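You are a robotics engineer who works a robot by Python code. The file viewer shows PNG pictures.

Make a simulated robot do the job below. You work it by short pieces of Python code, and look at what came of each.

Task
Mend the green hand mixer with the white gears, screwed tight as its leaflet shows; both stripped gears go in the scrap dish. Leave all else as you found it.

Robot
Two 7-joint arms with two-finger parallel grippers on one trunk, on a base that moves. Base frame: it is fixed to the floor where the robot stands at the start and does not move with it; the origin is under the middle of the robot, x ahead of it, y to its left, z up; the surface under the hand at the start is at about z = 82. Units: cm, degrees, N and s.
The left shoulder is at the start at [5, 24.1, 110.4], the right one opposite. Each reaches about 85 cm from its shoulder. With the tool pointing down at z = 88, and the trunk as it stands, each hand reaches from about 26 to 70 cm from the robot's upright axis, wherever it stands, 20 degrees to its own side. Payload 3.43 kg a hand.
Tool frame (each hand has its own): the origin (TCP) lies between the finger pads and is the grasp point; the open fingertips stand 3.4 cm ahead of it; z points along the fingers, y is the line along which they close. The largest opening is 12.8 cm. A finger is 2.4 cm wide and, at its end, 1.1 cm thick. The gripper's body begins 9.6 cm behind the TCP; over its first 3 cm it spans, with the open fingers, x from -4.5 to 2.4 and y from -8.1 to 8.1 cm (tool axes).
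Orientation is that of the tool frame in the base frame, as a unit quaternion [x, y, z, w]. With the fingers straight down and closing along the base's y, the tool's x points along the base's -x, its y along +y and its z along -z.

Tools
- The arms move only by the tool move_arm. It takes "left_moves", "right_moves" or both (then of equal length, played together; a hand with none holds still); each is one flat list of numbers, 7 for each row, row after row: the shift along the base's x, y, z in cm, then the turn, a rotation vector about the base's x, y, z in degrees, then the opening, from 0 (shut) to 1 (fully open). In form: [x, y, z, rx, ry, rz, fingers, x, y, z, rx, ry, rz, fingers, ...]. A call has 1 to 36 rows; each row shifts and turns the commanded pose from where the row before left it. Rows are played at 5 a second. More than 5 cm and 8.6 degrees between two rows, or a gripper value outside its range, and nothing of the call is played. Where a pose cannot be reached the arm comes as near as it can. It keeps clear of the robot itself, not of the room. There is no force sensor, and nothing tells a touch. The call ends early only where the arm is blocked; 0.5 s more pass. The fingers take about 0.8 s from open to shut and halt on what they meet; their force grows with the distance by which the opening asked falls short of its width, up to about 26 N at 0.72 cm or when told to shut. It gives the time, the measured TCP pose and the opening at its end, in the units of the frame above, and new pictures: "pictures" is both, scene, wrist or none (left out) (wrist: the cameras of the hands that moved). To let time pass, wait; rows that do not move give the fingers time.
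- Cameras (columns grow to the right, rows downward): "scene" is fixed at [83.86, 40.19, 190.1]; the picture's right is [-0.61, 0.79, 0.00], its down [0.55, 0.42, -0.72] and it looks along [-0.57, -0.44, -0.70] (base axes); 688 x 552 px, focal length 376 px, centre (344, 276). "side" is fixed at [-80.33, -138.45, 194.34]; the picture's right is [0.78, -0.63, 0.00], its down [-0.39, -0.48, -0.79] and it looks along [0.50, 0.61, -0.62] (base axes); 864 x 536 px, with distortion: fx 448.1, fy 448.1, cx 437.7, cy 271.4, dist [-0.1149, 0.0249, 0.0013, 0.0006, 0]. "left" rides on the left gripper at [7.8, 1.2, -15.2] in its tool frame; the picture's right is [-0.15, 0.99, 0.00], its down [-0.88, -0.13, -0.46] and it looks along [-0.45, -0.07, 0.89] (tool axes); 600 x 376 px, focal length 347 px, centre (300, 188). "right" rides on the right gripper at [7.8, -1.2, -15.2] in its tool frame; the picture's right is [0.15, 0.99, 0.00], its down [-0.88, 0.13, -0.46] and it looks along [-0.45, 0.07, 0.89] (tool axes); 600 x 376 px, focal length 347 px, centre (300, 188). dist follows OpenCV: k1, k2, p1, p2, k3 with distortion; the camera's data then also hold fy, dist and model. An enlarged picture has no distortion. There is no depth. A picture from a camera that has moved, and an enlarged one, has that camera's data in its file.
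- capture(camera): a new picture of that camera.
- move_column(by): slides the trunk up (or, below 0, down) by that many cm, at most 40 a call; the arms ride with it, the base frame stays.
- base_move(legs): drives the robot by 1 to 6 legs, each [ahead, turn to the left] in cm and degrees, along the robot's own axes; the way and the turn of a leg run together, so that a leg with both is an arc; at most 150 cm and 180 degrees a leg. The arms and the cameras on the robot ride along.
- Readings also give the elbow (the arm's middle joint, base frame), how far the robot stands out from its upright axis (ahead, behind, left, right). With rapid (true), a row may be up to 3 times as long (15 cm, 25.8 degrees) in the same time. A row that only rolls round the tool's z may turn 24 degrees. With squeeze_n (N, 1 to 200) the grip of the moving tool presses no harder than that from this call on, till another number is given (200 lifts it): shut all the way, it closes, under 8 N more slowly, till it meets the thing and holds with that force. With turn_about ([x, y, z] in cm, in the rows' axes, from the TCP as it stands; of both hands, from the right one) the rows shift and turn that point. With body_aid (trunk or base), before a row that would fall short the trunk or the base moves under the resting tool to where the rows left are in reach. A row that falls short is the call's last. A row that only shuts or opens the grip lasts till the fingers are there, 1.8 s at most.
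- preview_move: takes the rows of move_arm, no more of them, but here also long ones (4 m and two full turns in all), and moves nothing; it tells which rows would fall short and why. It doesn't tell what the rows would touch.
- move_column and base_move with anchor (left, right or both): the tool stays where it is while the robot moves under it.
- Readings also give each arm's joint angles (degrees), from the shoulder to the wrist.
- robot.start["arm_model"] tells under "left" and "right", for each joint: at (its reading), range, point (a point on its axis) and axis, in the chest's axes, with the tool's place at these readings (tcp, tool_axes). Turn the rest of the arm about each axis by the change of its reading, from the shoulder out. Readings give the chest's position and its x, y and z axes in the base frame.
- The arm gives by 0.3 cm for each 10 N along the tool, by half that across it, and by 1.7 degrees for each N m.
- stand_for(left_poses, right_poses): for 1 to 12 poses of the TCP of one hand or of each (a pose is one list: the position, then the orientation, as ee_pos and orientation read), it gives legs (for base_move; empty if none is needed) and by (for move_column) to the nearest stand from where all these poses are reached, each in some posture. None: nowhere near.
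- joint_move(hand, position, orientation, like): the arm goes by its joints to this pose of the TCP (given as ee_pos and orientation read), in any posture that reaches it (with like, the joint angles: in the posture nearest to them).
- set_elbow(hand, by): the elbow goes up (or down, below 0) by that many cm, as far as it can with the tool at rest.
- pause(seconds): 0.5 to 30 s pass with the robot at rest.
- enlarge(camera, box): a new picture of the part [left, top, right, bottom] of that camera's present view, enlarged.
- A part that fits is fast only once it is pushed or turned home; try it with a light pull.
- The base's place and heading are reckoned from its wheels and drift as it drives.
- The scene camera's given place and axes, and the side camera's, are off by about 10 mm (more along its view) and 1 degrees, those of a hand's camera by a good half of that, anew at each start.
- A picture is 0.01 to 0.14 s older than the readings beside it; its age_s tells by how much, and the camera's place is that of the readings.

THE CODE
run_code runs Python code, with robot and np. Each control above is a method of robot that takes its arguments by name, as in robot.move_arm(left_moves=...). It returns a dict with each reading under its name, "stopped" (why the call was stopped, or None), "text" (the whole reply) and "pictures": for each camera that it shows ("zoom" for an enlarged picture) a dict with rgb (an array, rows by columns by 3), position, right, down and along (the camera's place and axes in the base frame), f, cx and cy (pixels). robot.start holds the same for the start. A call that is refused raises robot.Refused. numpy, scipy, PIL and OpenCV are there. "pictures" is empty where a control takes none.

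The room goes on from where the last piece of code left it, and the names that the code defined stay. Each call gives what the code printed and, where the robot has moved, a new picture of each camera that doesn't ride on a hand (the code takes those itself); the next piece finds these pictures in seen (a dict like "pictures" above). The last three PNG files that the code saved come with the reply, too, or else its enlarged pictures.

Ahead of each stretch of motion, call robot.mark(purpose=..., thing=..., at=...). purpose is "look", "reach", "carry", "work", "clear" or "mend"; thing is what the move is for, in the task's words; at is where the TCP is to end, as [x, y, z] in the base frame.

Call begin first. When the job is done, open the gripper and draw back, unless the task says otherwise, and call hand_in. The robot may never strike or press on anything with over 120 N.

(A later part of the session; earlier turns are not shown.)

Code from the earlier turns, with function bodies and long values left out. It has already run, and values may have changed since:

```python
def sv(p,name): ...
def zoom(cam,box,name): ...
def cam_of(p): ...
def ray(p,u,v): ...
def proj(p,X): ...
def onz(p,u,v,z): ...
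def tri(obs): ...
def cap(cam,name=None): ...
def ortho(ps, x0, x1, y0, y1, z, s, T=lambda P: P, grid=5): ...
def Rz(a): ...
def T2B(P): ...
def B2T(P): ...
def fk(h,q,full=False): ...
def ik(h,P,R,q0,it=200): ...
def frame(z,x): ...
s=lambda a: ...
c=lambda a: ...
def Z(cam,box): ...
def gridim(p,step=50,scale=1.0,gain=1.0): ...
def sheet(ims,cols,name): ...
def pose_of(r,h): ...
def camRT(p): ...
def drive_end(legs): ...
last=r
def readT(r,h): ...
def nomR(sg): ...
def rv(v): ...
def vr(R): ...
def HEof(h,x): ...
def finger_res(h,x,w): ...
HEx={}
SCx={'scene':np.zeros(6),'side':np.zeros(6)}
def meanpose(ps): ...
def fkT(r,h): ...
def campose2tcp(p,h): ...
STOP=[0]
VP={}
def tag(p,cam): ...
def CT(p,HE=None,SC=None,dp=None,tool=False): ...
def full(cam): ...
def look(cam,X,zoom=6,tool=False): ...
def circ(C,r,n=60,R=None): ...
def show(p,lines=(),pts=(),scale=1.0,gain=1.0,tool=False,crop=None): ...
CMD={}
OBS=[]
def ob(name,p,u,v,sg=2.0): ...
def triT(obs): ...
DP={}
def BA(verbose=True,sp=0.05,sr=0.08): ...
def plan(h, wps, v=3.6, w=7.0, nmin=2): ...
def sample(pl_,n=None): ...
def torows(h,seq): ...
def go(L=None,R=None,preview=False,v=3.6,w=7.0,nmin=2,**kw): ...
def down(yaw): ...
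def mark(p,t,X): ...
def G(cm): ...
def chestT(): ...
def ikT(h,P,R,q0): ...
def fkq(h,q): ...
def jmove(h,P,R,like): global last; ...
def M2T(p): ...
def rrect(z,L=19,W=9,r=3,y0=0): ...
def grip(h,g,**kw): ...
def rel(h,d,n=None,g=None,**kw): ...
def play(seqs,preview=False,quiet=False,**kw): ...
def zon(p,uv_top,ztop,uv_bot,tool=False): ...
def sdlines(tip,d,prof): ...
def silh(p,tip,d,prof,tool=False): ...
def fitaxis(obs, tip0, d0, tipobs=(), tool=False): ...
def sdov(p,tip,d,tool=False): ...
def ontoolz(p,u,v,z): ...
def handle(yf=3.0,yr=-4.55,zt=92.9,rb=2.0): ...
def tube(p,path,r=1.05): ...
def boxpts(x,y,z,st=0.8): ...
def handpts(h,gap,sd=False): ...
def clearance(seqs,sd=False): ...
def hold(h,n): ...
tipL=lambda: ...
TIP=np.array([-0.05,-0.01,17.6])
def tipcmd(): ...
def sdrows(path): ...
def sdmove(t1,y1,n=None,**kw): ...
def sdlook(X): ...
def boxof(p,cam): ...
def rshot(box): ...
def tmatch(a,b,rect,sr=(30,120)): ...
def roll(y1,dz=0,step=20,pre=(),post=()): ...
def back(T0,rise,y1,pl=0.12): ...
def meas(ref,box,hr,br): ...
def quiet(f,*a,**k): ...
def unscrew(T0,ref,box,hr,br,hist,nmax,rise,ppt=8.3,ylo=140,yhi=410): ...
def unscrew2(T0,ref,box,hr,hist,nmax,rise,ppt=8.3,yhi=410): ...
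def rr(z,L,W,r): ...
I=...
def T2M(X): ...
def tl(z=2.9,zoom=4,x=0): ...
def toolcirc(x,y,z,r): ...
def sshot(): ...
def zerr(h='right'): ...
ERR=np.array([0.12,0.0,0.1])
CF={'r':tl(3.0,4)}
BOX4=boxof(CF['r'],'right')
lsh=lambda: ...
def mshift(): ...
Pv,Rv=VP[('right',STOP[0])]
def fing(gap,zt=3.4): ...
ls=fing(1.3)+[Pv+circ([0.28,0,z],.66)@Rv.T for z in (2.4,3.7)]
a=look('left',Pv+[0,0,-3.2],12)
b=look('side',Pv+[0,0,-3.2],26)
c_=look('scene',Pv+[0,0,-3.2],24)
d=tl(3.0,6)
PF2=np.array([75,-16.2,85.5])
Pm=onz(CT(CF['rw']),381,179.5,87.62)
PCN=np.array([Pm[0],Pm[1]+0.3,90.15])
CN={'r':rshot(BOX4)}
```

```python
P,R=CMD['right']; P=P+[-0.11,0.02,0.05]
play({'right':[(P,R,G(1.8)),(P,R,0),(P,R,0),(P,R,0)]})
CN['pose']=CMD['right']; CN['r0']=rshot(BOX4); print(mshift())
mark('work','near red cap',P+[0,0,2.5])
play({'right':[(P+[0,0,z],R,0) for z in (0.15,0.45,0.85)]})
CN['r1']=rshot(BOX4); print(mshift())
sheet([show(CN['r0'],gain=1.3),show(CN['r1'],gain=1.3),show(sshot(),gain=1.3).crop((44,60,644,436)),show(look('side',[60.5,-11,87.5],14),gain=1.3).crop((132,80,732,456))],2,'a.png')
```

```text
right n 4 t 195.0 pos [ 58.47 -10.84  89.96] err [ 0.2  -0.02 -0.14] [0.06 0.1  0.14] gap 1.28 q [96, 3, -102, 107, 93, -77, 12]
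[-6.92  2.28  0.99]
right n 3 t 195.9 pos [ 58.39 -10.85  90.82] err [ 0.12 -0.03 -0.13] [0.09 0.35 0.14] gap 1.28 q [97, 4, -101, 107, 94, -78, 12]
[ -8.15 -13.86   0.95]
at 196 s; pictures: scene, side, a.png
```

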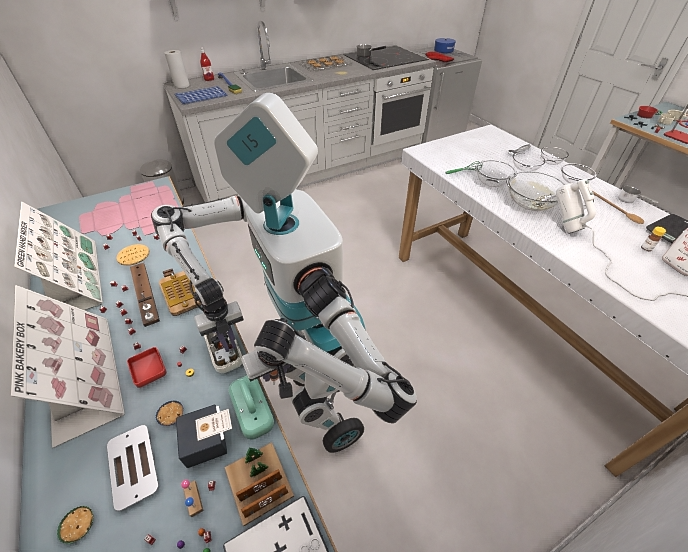

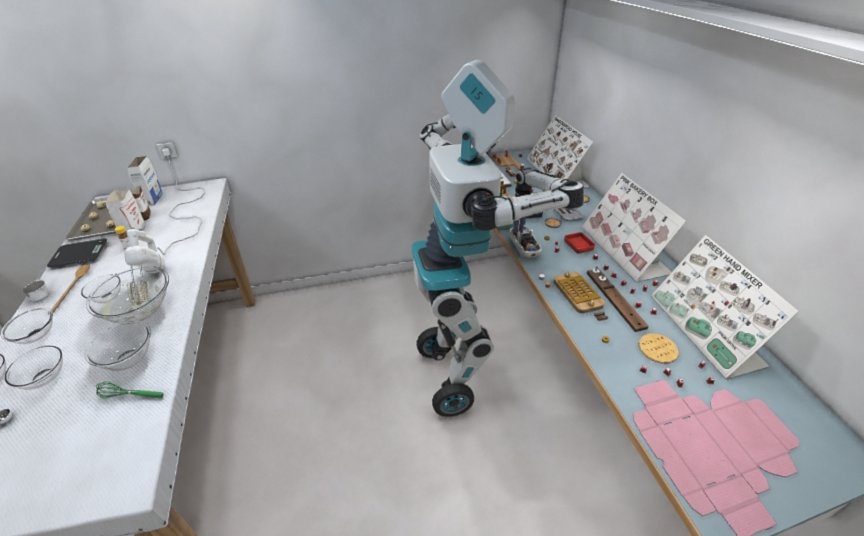

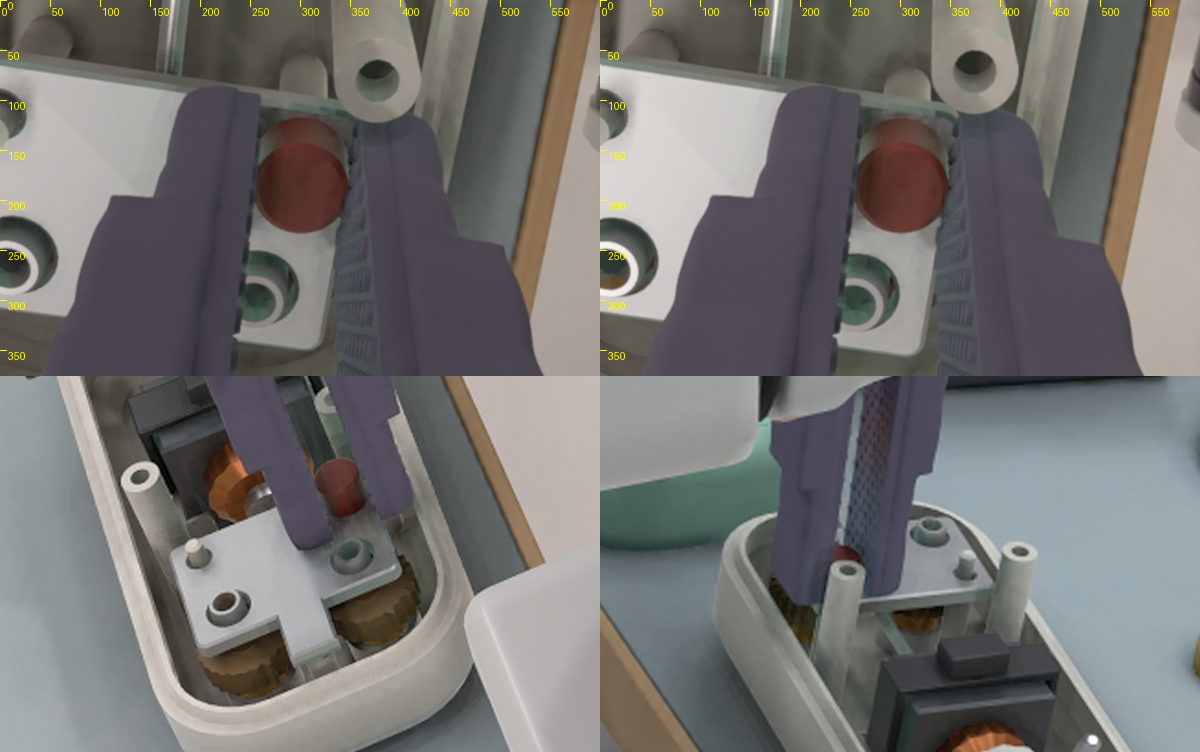

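```python
tab=M2T([0.2,7.65,86.45])
RP=rv([-25,0,0])@down(415); print(RP[:,2],tab)
def Lpose(tip,R): return np.array(tip)-R@TIP
sR=[(CN['pose'][0]+[0,0,z],CN['pose'][1],0) for z in (0.6,0.35,0.15,0.02)]
sL=sample(plan('left',[(Lpose([57,4,97],rv([-23,0,0])@down(430)),rv([-23,0,0])@down(430)),(Lpose(tab-RP[:,2]*5,RP),RP),(Lpose(tab-RP[:,2]*1.2,RP),RP,None,1.5)]))
print(clearance({'left':sL,'right':sR},True))
print([np.round(P+R@TIP,1).tolist() for P,R,g in sL])
play({'left':sL,'right':sR},preview=True)
```

```text
[ 0.   -0.42 -0.91] [60.75 -7.06 86.45]
[18.7 16.1 12.8  9.6  6.9  5.2  4.1  3.2  3.1  3. ]
[[52.1, 12.1, 95.8], [53.8, 9.6, 96.5], [55.8, 6.3, 96.9], [57.5, 3.1, 96.9], [59.2, -0.6, 95.1], [60.5, -3.8, 92.4], [60.8, -5.3, 90.3], [60.8, -6.2, 88.8], [60.8, -6.5, 87.8], [60.8, -6.5, 87.5]]
10 rows: every row is in reach
at 196 s; pictures: scene, side
```

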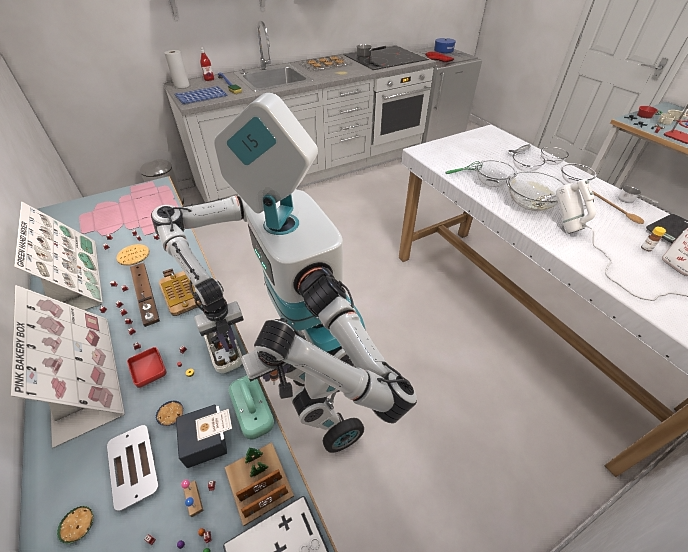

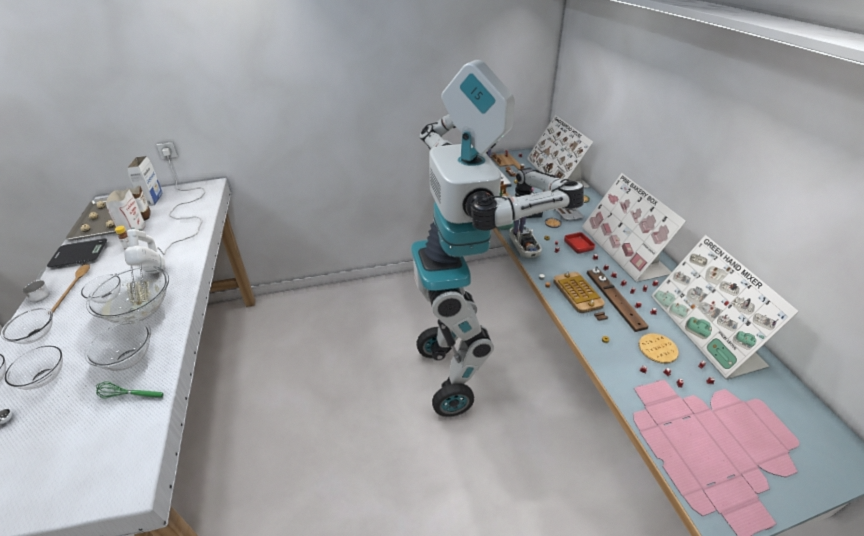

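```python
mark('mend','mixer, held down for the near red cap',sL[-1][0])
play({'left':sL,'right':sR})
print(mshift())
Q={'l':look('left',tab+[0,0,.5],5),'r':look('right',tab+[0,0,.5],4),'s':sshot(),'d':look('side',tab,14)}
PLv,RLv=VP[('left',STOP[0])]; tp=PLv+RLv@TIP; print(tp)
sheet([show(Q['l'],pts=[tab,tp],gain=1.3),show(Q['r'],pts=[tab,tp],gain=1.3),show(Q['s'],pts=[tab,tp],gain=1.3).crop((44,120,644,496)),show(Q['d'],pts=[tab,tp],gain=1.3).crop((132,80,732,456))],2,'a.png')
```

```text
left n 10 t 198.3 pos [ 60.72   0.94 103.11] err [-0.07  0.02 -0.36] [-0.25  0.01 -0.49] gap 3.25 q [126, 67, -112, 130, -60, 68, 114]
right n 10 t 198.3 pos [ 58.39 -10.78  90.1 ] err [ 0.12  0.04 -0.02] [-0.19  0.13  0.14] gap 1.28 q [97, 3, -101, 107, 94, -78, 12]
[-6.69  0.38  0.99]
[60.65 -6.56 87.18]
at 198 s; pictures: scene, side, a.png
```

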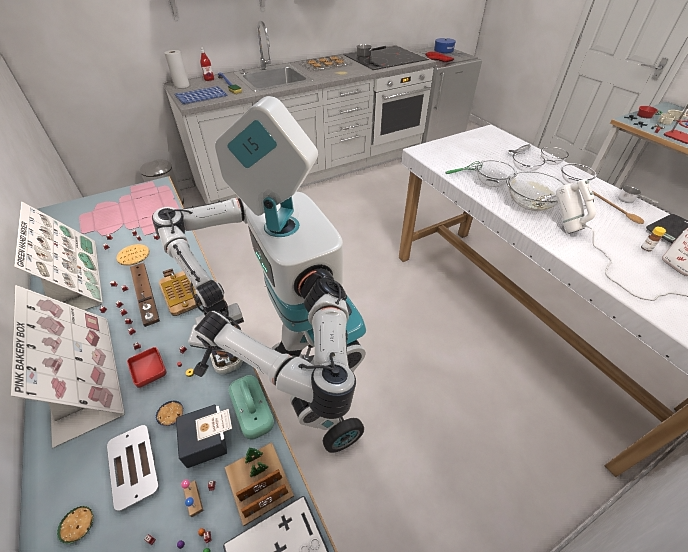

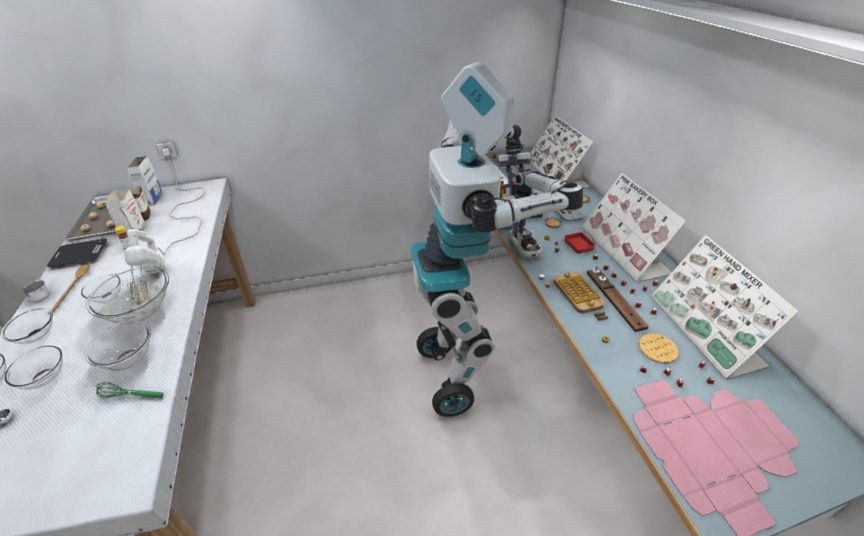

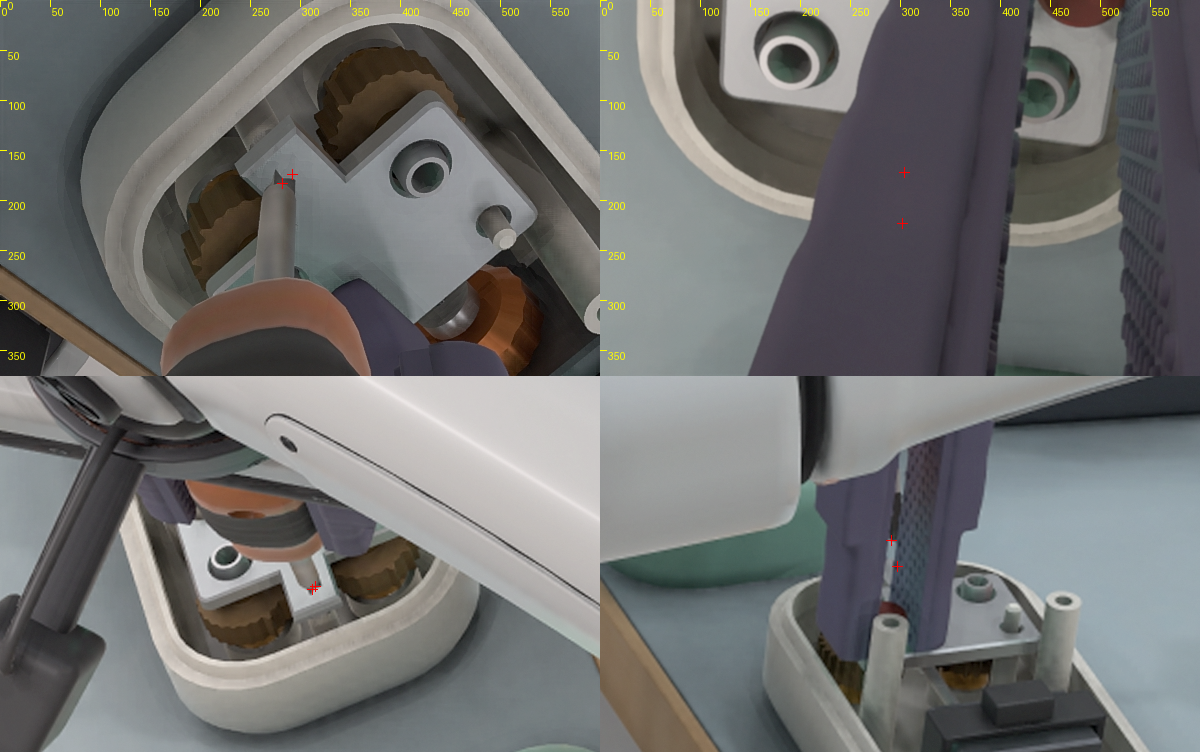

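```python
rel('left',[0.1,-0.42,-0.92],n=3)
Q['l1']=look('left',tab+[0,0,.5],5)
mark('work','near red cap',CN['pose'][0]+[0,0,2.5])
P,R=CMD['right']; play({'right':[(P+[0,0,z],R,0) for z in (0.15,0.35,0.55,0.75)]})
CN['r2']=rshot(BOX4); print(mshift(),readT(last,'left')[0]-CMD['left'][0]); Q['l2']=look('left',tab+[0,0,.5],5)
sheet([show(Q['l1'],gain=1.3),show(Q['l2'],gain=1.3),show(CN['r2'],gain=1.3),show(look('side',[60.5,-11,87.5],14),gain=1.3).crop((132,80,732,456))],2,'a.png')
```

```text
left n 3 t 199.0 pos [ 60.81   0.44 102.41] err [-0.08 -0.06 -0.14] [-0.43  0.05 -0.36] gap 3.25 q [125, 66, -113, 130, -61, 66, 114]
right n 4 t 200.2 pos [ 58.52 -10.92  90.89] err [ 0.24 -0.1   0.02] [0.   0.   0.14] gap 1.28 q [98, 4, -100, 107, 95, -79, 11]
[-6.4   0.07  0.99] [-0.06 -0.09 -0.16]
at 200 s; pictures: scene, side, a.png
```

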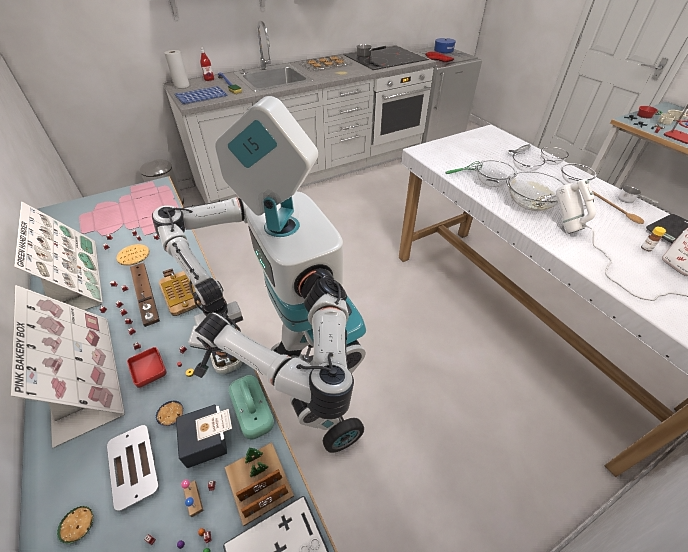

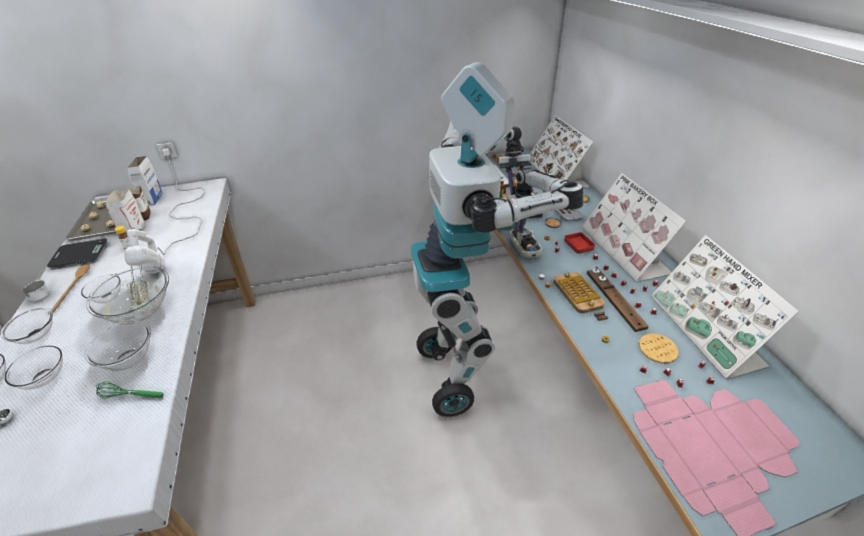

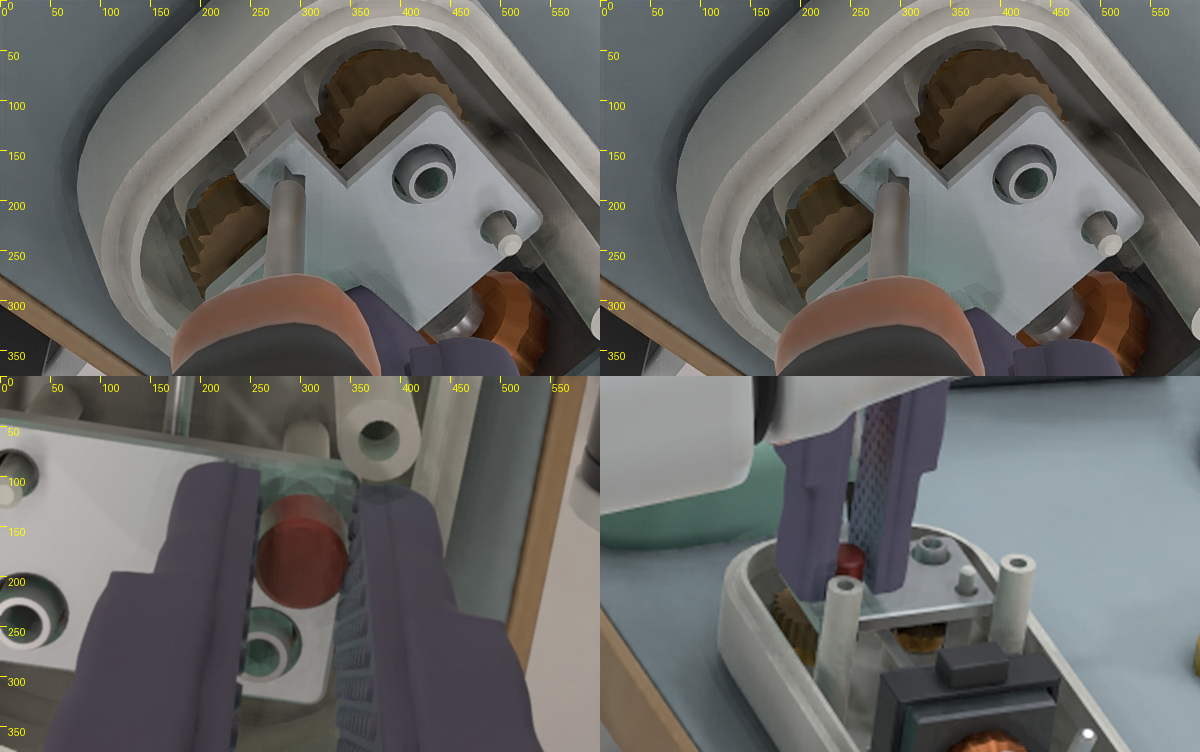

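```python
RO=frame([0,-1,-1],[0,1,0]); PO=np.array([60.6,-9,84.5])-RO@[2.5,0,28]
PN2=np.array([70.5,-16.2,85.5])
P,R=CMD['right']
sL=sample(plan('left',[(CMD['left'][0]-RP[:,2]*2.5,None,None,1.2),(PO,RO)],v=2))
sR=sample(plan('right',[(P+[0,0,2.2],None,None,1.2),([63,-12.5,95.2],None,None,2.2),([69.5,-15.8,91],),(PN2-ERR+[0,0,1.2],None,None,2),(PN2-ERR,None,None,0.6)],v=3))
print(clearance({'left':sL,'right':sR},True))
mark('carry','near red cap',PN2)
play({'left':sL,'right':sR})
CN['park']=CMD['right']; CN['rp0']=rshot(BOX4); print('zerr',zerr())
mark('clear','near red cap',PN2+[0,0,4])
grip('right',G(2.15),quiet=True); CN['rp1']=rshot(BOX4)
mark('reach','plate',[60.7,-10,89.6])
go(R=[(PN2+[0,0,3],None,None,2),([67,-14,94],None,G(4)),([60.6,-10,94],None,G(6.6))],v=3)
PL={'r':look('right',[60.6,-10,86.4],2.6),'l':look('left',[60.6,-9.7,86.2],5),'s':sshot()}; BOXL=boxof(PL['l'],'left')
sheet([show(CN['rp1'],gain=1.3),show(PL['s'],gain=1.3).crop((44,60,644,436)),show(PL['r'],gain=1.3),show(PL['l'],gain=1.3)],2,'a.png')
```

```text
[ 2.8  3.1  3.6  5.2  6.4  8.9 10.4 10.4  9.4  8.9  8.9  9. ]
left n 12 t 203.1 pos [ 60.56   8.89 105.71] err [-0.04 -0.14 -0.36] [ 0.14  0.05 -0.4 ] gap 3.25 q [126, 91, -114, 122, -46, 76, 121]
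right n 12 t 203.1 pos [ 70.54 -16.13  85.47] err [0.16 0.07 0.07] [0.   0.   0.14] gap 1.28 q [90, 10, -104, 88, 91, -76, -13]
zerr 0.0460612788304644
right n 7 t 205.6 pos [60.71 -9.84 94.04] err [0.11 0.16 0.04] [ 0.03 -0.16 -0.02] gap 6.66 q [101, 3, -97, 102, 99, -82, 7]
at 206 s; pictures: scene, side, a.png
```

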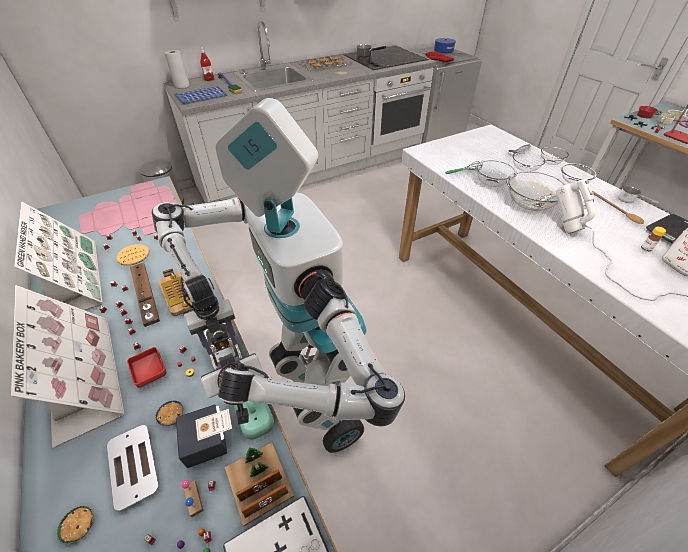

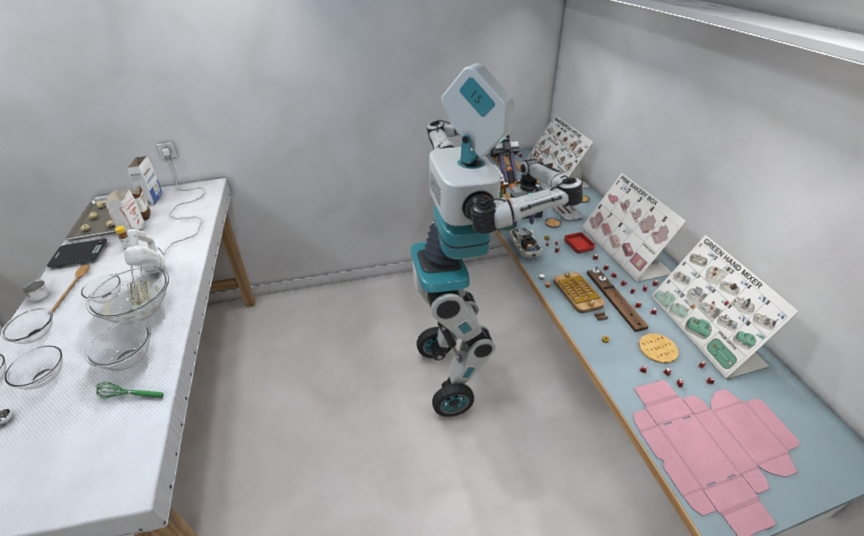

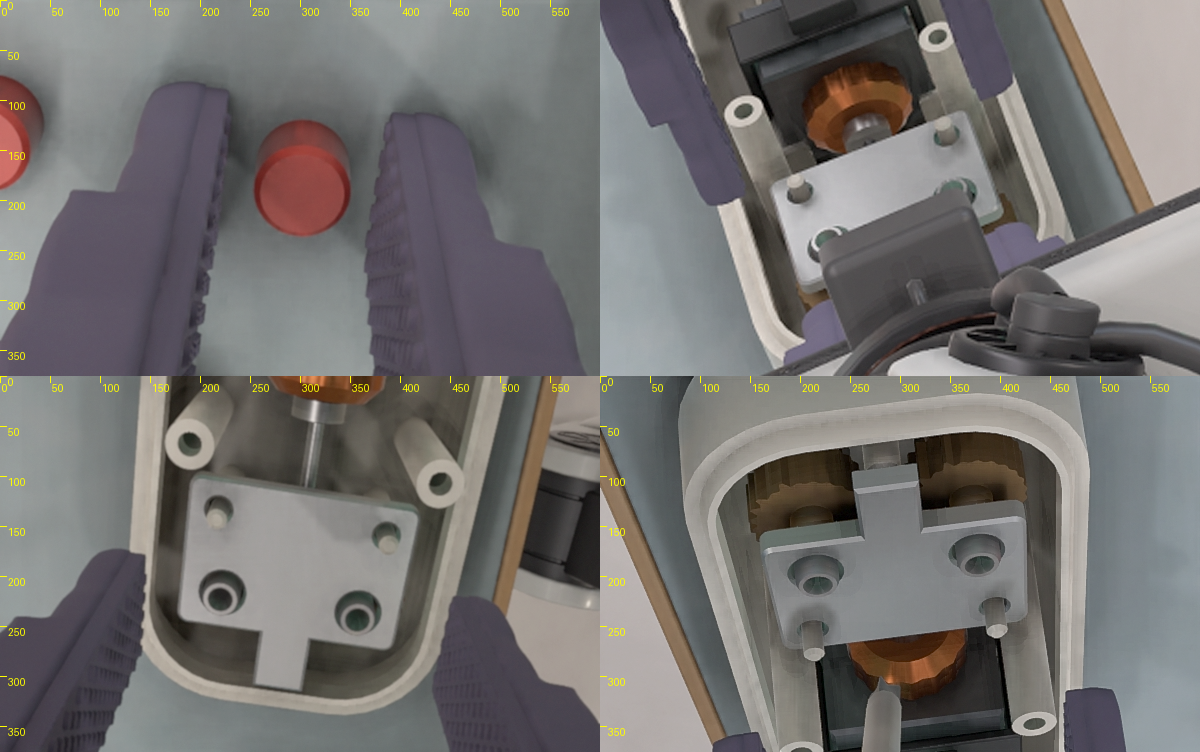

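```python
r_,l_,s_=PL['r'],PL['l'],PL['s']
FE=dict(postF=[(r_,190,68),(l_,434.5,347),(s_,187,170)],postN=[(r_,439.5,107),(s_,381,96)],pegF=[(r_,215.5,139),(l_,396.5,254),(s_,238,240)],pegN=[(r_,387,168),(l_,214,277),(s_,388,183)],
 gF=[(r_,220.5,221),(l_,382,187)],gN=[(r_,357,241),(l_,218.5,205)],tabF=[(r_,254,307),(l_,318,104)],tabN=[(r_,301,314),(l_,254,111)])
for k,o in FE.items():
    for (p,u,v) in o: ob('m2'+k,p,u,v)
BA(False)
print(HEx,SCx['scene'],DP[('left',l_['stop'])],DP[('right',r_['stop'])])
for p in (l_,r_):
    k=(p['cam'],p['stop']); P,R=VP[k]; VP[k]=(P+DP[k][:3],rv(DP[k][3:])@R)
OBS[:]=[o for o in OBS if not o[0].startswith('m2')]
FX={}
for k,o in FE.items():
    X,e=triT(o); FX[k]=X; print(k,X,np.round(e,2))
print('tab bottom',zon(l_,(318,104),FX['tabF'][2],(315,88)),zon(l_,(254,111),FX['tabN'][2],(252,95)))
LOBS=VP[('left',l_['stop'])]
mid=(FX['pegF']+FX['pegN'])/2; d=(FX['pegF']-FX['pegN'])+(FX['postF']-FX['postN'])+(FX['gF']-FX['gN']); MY=np.degrees(np.arctan2(d[1],d[0]))
MC=np.r_[(mid-Rz(MY)@[0,3.55,0])[:2],0]; print(MC,MY)
for k in FX: print(k,T2M(FX[k]),end=';')
zp=FX['tabF'][2]
def plate(z,dx=0): return M2T([[2.93,2.8,z],[2.93,6.72,z],[.66,6.72,z],[.66,8.3,z],[-.66,8.3,z],[-.66,6.72,z],[-2.93,6.72,z],[-2.93,2.8,z],[2.93,2.8,z]])
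ls=[rr(85.8,18.5,8.5,2.75),rr(85.8,17.9,7.9,2.45),plate(zp)]
sheet([show(r_,ls,gain=1.3),show(l_,ls,gain=1.3)],2,'a.png')
```

```text
{'left': array([-0.62,  0.42,  0.55,  0.6 ,  0.2 , -0.26]), 'right': array([-0.56,  0.41, -0.3 ,  0.06,  0.02,  0.41])} [ 0.31 -1.94 -0.41 -0.27  0.37  0.46] [ 0.06 -0.   -0.    0.   -0.04  0.05] [-0.03 -0.    0.01 -0.    0.01 -0.  ]
postF [ 63.41 -13.19  88.76] [0.02 0.01 0.02]
postN [ 57.7  -13.01  88.78] [0.01 0.01]
pegF [ 62.8  -11.26  87.26] [0.02 0.04 0.03]
pegN [ 58.43 -11.06  87.29] [0.05 0.03 0.02]
gF [62.58 -9.04 86.96] [0.03 0.03]
gN [58.9  -8.89 86.89] [0.01 0.01]
tabF [61.46 -6.46 86.52] [0.01 0.01]
tabN [60.11 -6.4  86.5 ] [0.01 0.01]
tab bottom (array([61.47, -6.46, 86.52]), np.float64(86.10170637672375), array([ 1.05, -0.13])) (array([60.1, -6.4, 86.5]), np.float64(86.08523732496207), array([ 0.3 , -0.03]))
[ 60.48 -14.71   0.  ] -2.240916360863713
postF [ 2.88  1.63 88.76];postN [-2.84  1.59 88.78];pegF [ 2.19  3.53 87.26];pegN [-2.19  3.57 87.29];gF [ 1.88  5.75 86.96];gN [-1.8   5.75 86.89];tabF [ 0.66  8.28 86.52];tabN [-0.69  8.29 86.5 ];
at 206 s; pictures: a.png
```

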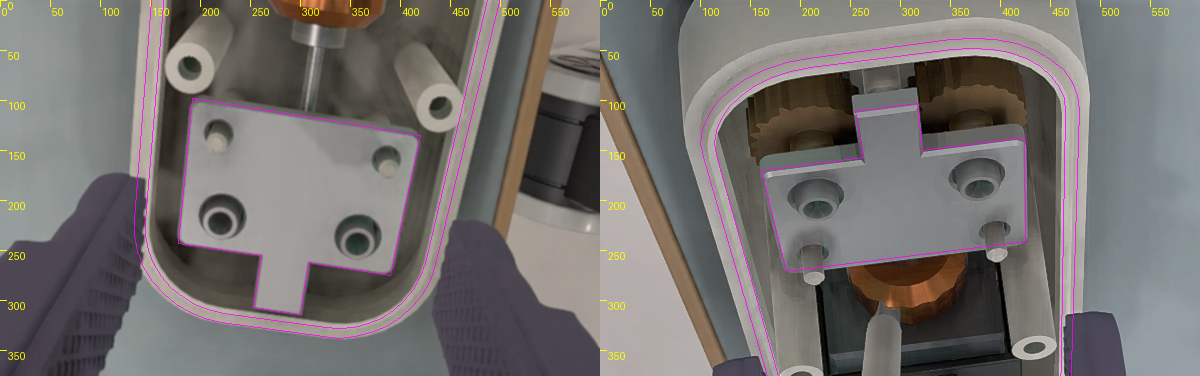

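```python
DM=down(-90+MY); ERR=np.array([0.13,0.03,0.03])
PP=M2T([0,4.8,89.6])
go(R=[(PP-ERR+[0,0,1.2],DM,G(6.5),1.5),(PP-ERR,None,None,0.6)])
def tplate(z,y0=4.8):  # plate outline in tool axes
    return [[-(y-y0),-x,z] for x,y in [(2.93,2.8),(2.93,6.72),(.66,6.72),(.66,8.3),(-.66,8.3),(-.66,6.72),(-2.93,6.72),(-2.93,2.8),(2.93,2.8)]]
PL['r1']=tl(3.1,2.4); BOXP=boxof(PL['r1'],'right'); print(zerr())
sheet([show(PL['r1'],[tplate(3.1)],tool=True,gain=1.3),show(lsh(),gain=1.3)],2,'a.png')
```

```text
right n 5 t 207.0 pos [60.6  -9.78 89.63] err [0.07 0.16 0.06] [ 0.03  0.25 -0.06] gap 6.53 q [96, 2, -101, 101, 95, -78, 8]
0.04160774524689259
at 207 s; pictures: scene, side, a.png
```

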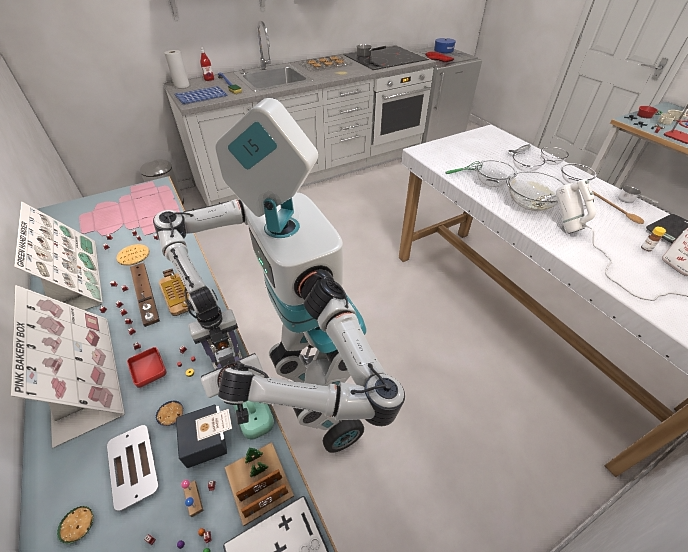

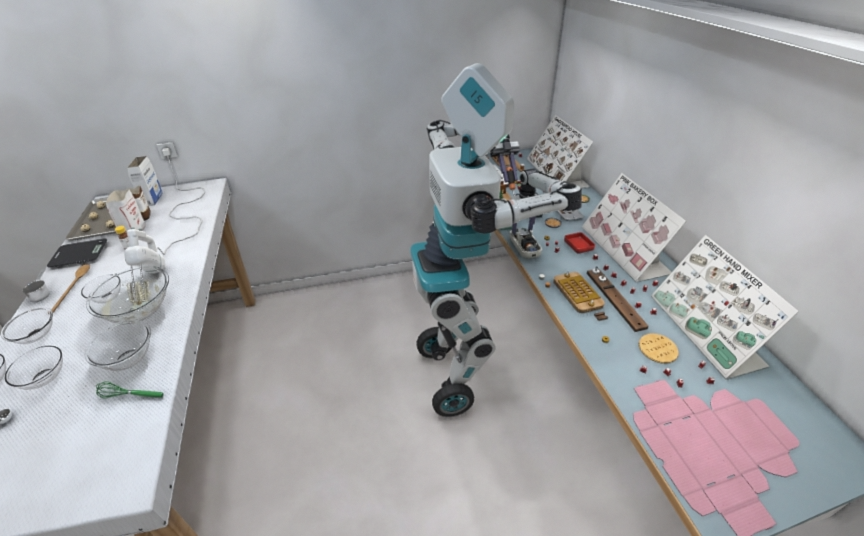

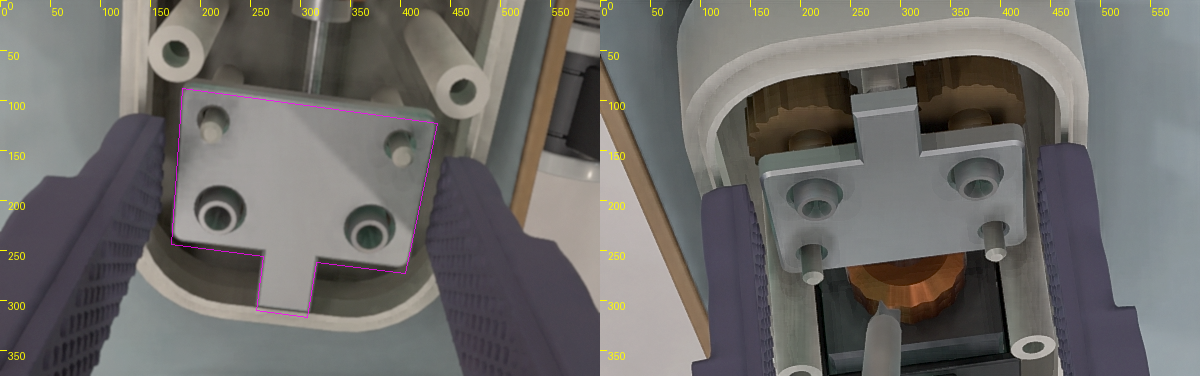

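```python
P,R=CMD['right']; P=P+[0.02,0,-0.06]
play({'right':[(P,R,G(6.1)),(P,R,0),(P,R,0),(P,R,0)]})
PL['pose']=CMD['right']; PL['r2']=rshot(BOXP); PL['l2']=lsh()
mark('carry','plate',[71,-30,85.5])
play({'right':[(P+[0,0,z],R,0) for z in (0.15,0.4,0.7,1.1,1.6)]})
PL['r3']=rshot(BOXP); PL['l3']=lsh()
sheet([show(PL[k],gain=1.3) for k in ('r2','l2','r3','l3')],2,'a.png')
```

```text
right n 4 t 208.6 pos [60.75 -9.82 89.6 ] err [0.2  0.12 0.09] [ 0.03  0.25 -0.06] gap 5.89 q [96, 2, -101, 101, 94, -78, 8]
right n 5 t 210.0 pos [60.76 -9.89 91.22] err [0.21 0.05 0.11] [ 0.03  0.25 -0.06] gap 5.89 q [98, 2, -99, 101, 96, -80, 8]
at 210 s; pictures: scene, side, a.png
```

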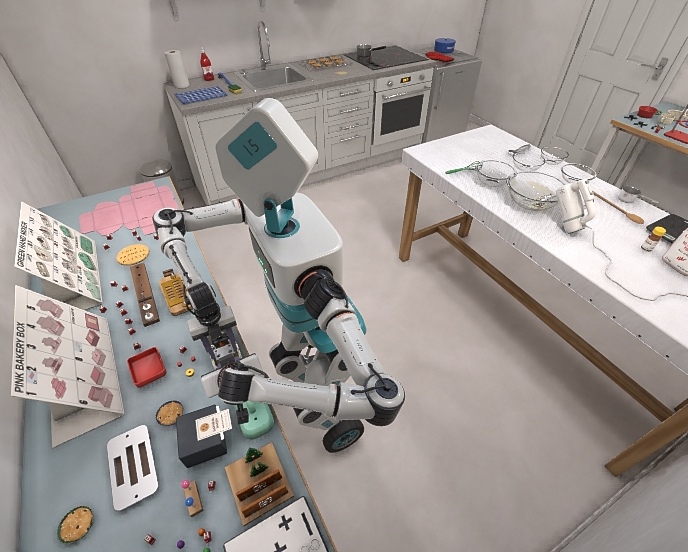

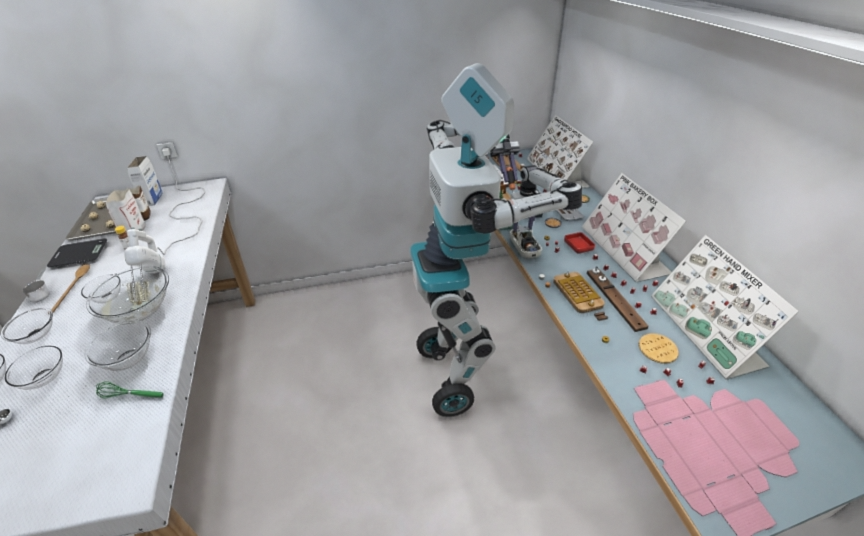

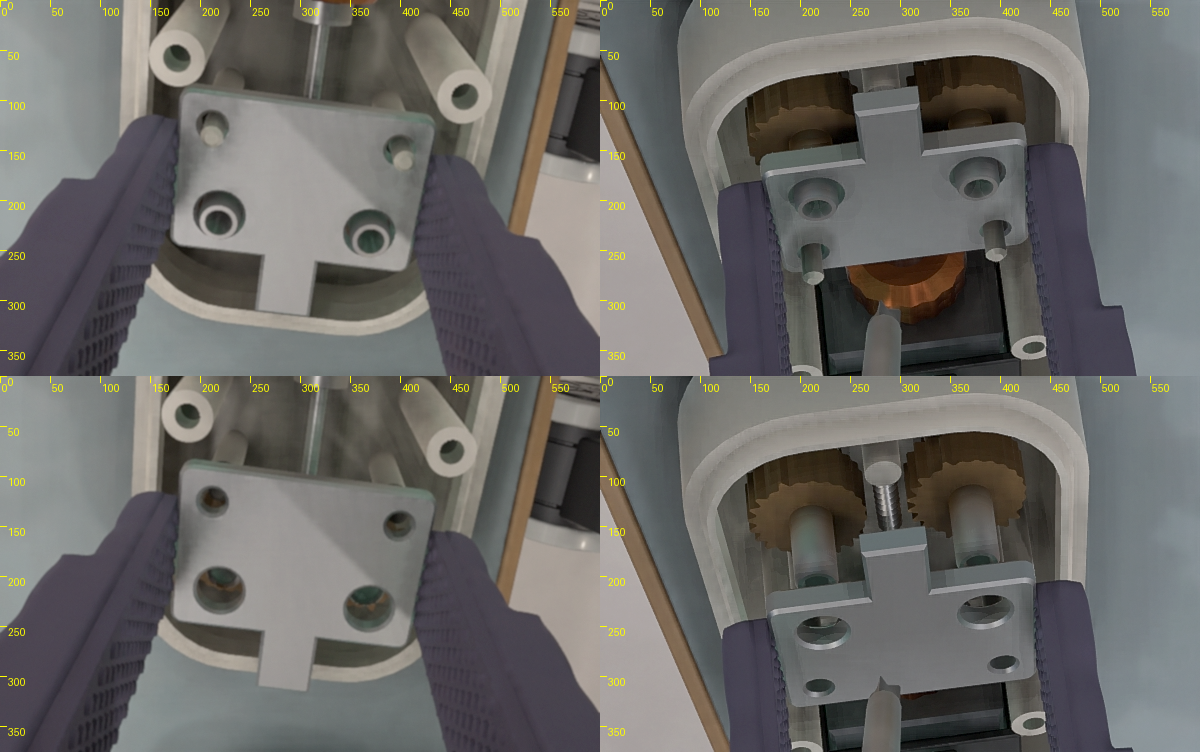

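```python
PP2=np.array([71,-30.5,85.48])
P,R=CMD['right']
go(R=[([P[0],P[1],93.6],None,None,1.6),([66.5,-15,95],None,None,2.5),([70.5,-28,91],),(PP2-ERR+[0,0,1.3],None,None,2),(PP2-ERR,None,None,0.5)],v=3)
PL['park']=CMD['right']; PL['rp0']=rshot(BOXP); print(zerr())
GO={'l':lsh(),'s':sshot(),'d':look('side',[60.5,-10,85.5],14)}
mark('clear','plate',PP2+[0,0,4])
grip('right',G(6.6),quiet=True); PL['rp1']=rshot(BOXP)
PG=M2T([1.84,5.76,88.9])
mark('reach','far stripped gear',PG)
go(R=[(PP2+[0,0,3],None,None,2),([67.5,-19,94],None,G(4)),(PG-ERR+[0.3,-0.5,5.5],None,G(2)),(PG-ERR+[0,0,3.2],None,G(1.6),1.5)],v=3)
GO['r']=look('right',M2T([0,5.2,85.5]),3)
sheet([show(PL['rp0'],gain=1.3),show(PL['rp1'],gain=1.3),show(GO['r'],gain=1.4),show(GO['l'],gain=1.4),show(GO['s'],gain=1.3).crop((44,60,644,436)),show(GO['d'],gain=1.3).crop((132,80,732,456))],2,'a.png')
```

```text
right n 15 t 213.2 pos [ 71.08 -30.46  85.57] err [0.21 0.07 0.12] [-0.03  0.16  0.1 ] gap 5.89 q [92, 34, -106, 101, 89, -76, -23]
0.187157124718496
right n 12 t 217.0 pos [62.56 -8.96 91.96] err [ 0.15  0.09 -0.11] [-0.13 -0.19 -0.06] gap 1.57 q [97, 1, -98, 96, 96, -81, 5]
at 217 s; pictures: scene, side, a.png
```

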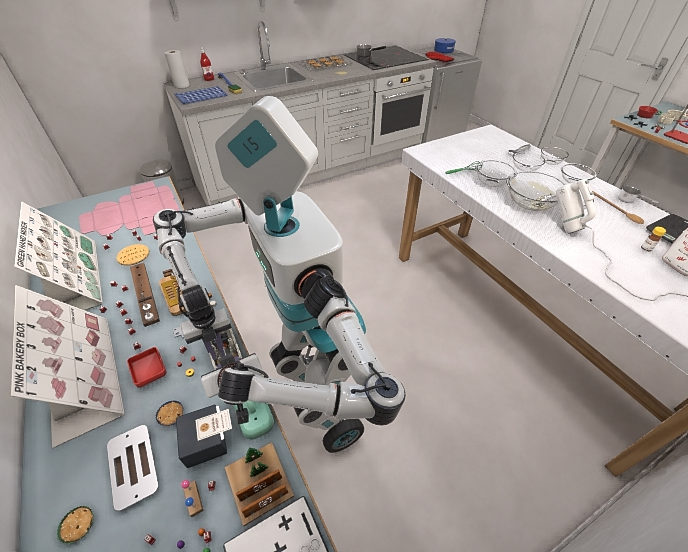

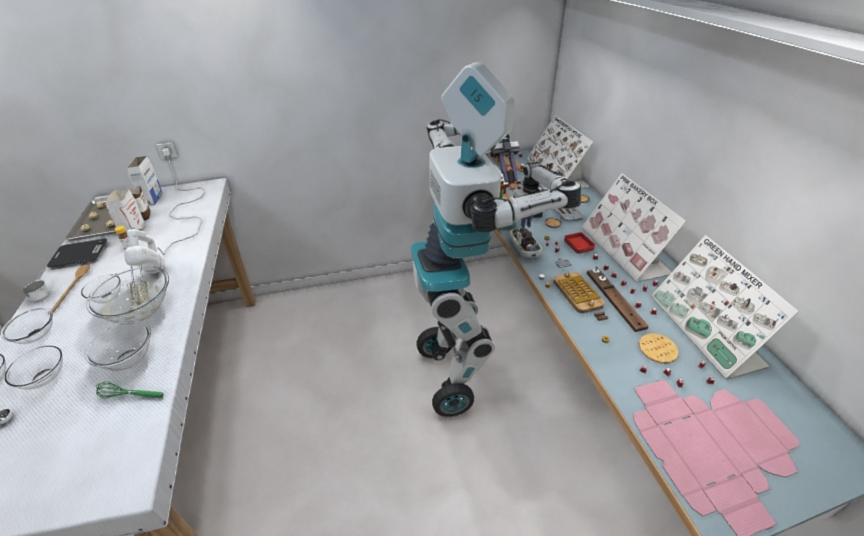

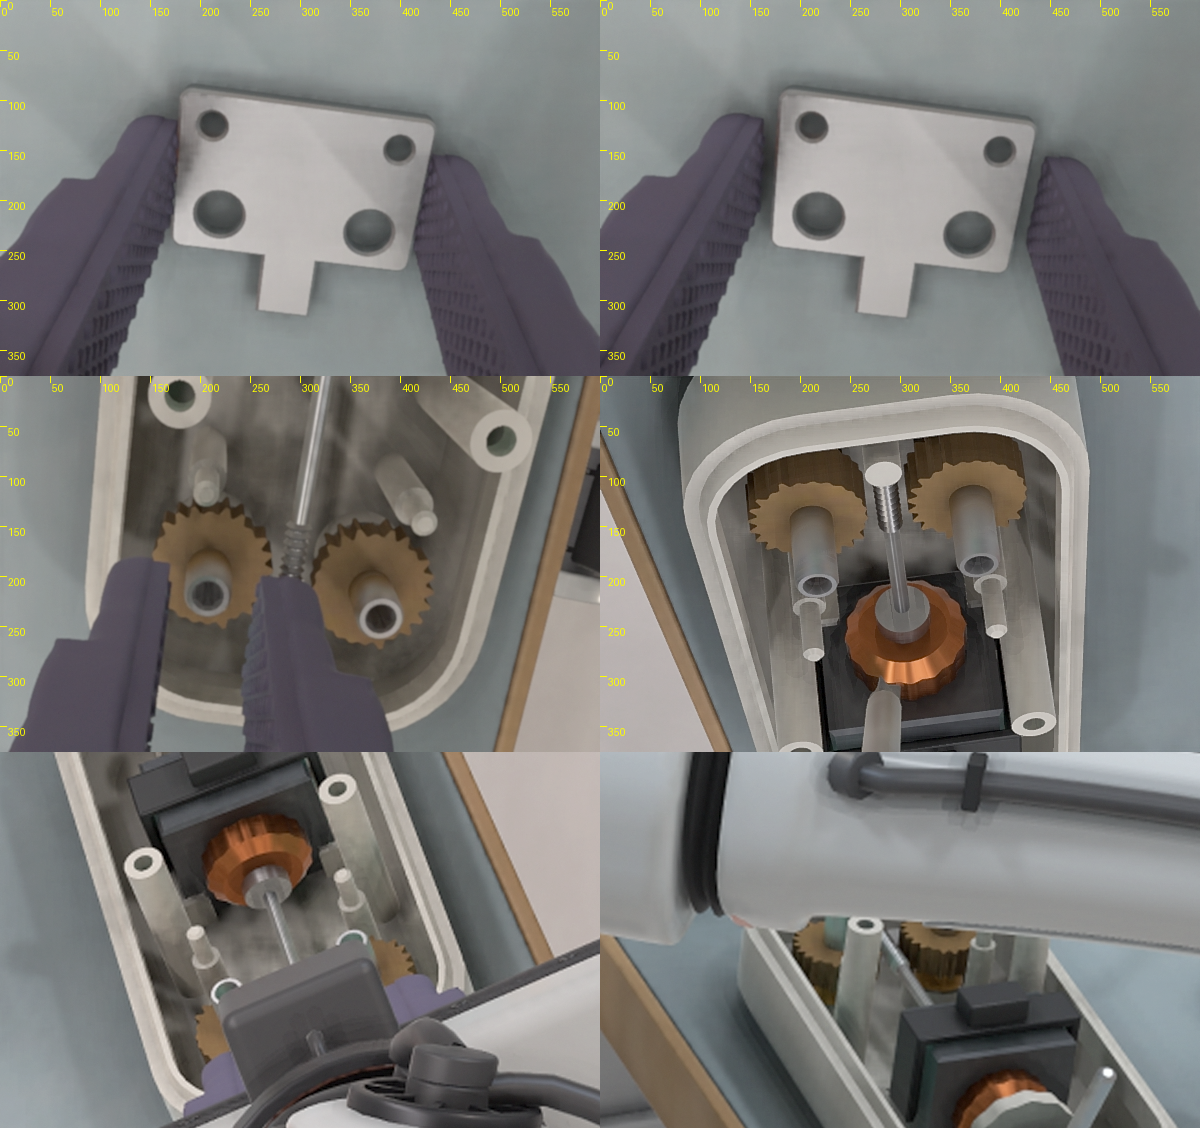

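```python
VP[('left',GO['l']['stop'])]=LOBS
_tag=tag
def tag(p,cam):
    p=_tag(p,cam)
    if cam=='left' and LFIX is not None: VP[(cam,p['stop'])]=LFIX
    return p
LFIX=LOBS
print('disk top',zon(GO['l'],(382,187),86.92,(371,123))[1],zon(GO['l'],(218.5,205),86.92,(211,143))[1])
Pv,Rv=VP[('right',STOP[0])]
g=ontoolz(GO['r'],207,218,Pv[2]-86.92); print(g,Pv)
P,R=CMD['right']; Pg=P+R@[g[0],g[1],0]; Pg[2]=88.9
go(R=[(Pg+[0,0,1.5],None,None,1.2),(Pg,None,None,0.8)])
OG={'r':tl(2.9,4)}
sheet([show(OG['r'],[toolcirc(0,0,2.0,.47)],tool=True,gain=1.4),show(lsh(),gain=1.4)],2,'a.png')
```

```text
disk top 85.1613425214843 85.22767618715159
[ 0.09 -0.05  5.03] [62.59 -9.01 91.95]
right n 4 t 218.1 pos [62.7  -8.93 89.22] err [0.24 0.22 0.32] [ 0.06 -0.32 -0.06] gap 1.61 q [94, 1, -101, 96, 93, -78, 5]
at 218 s; pictures: scene, side, a.png
```

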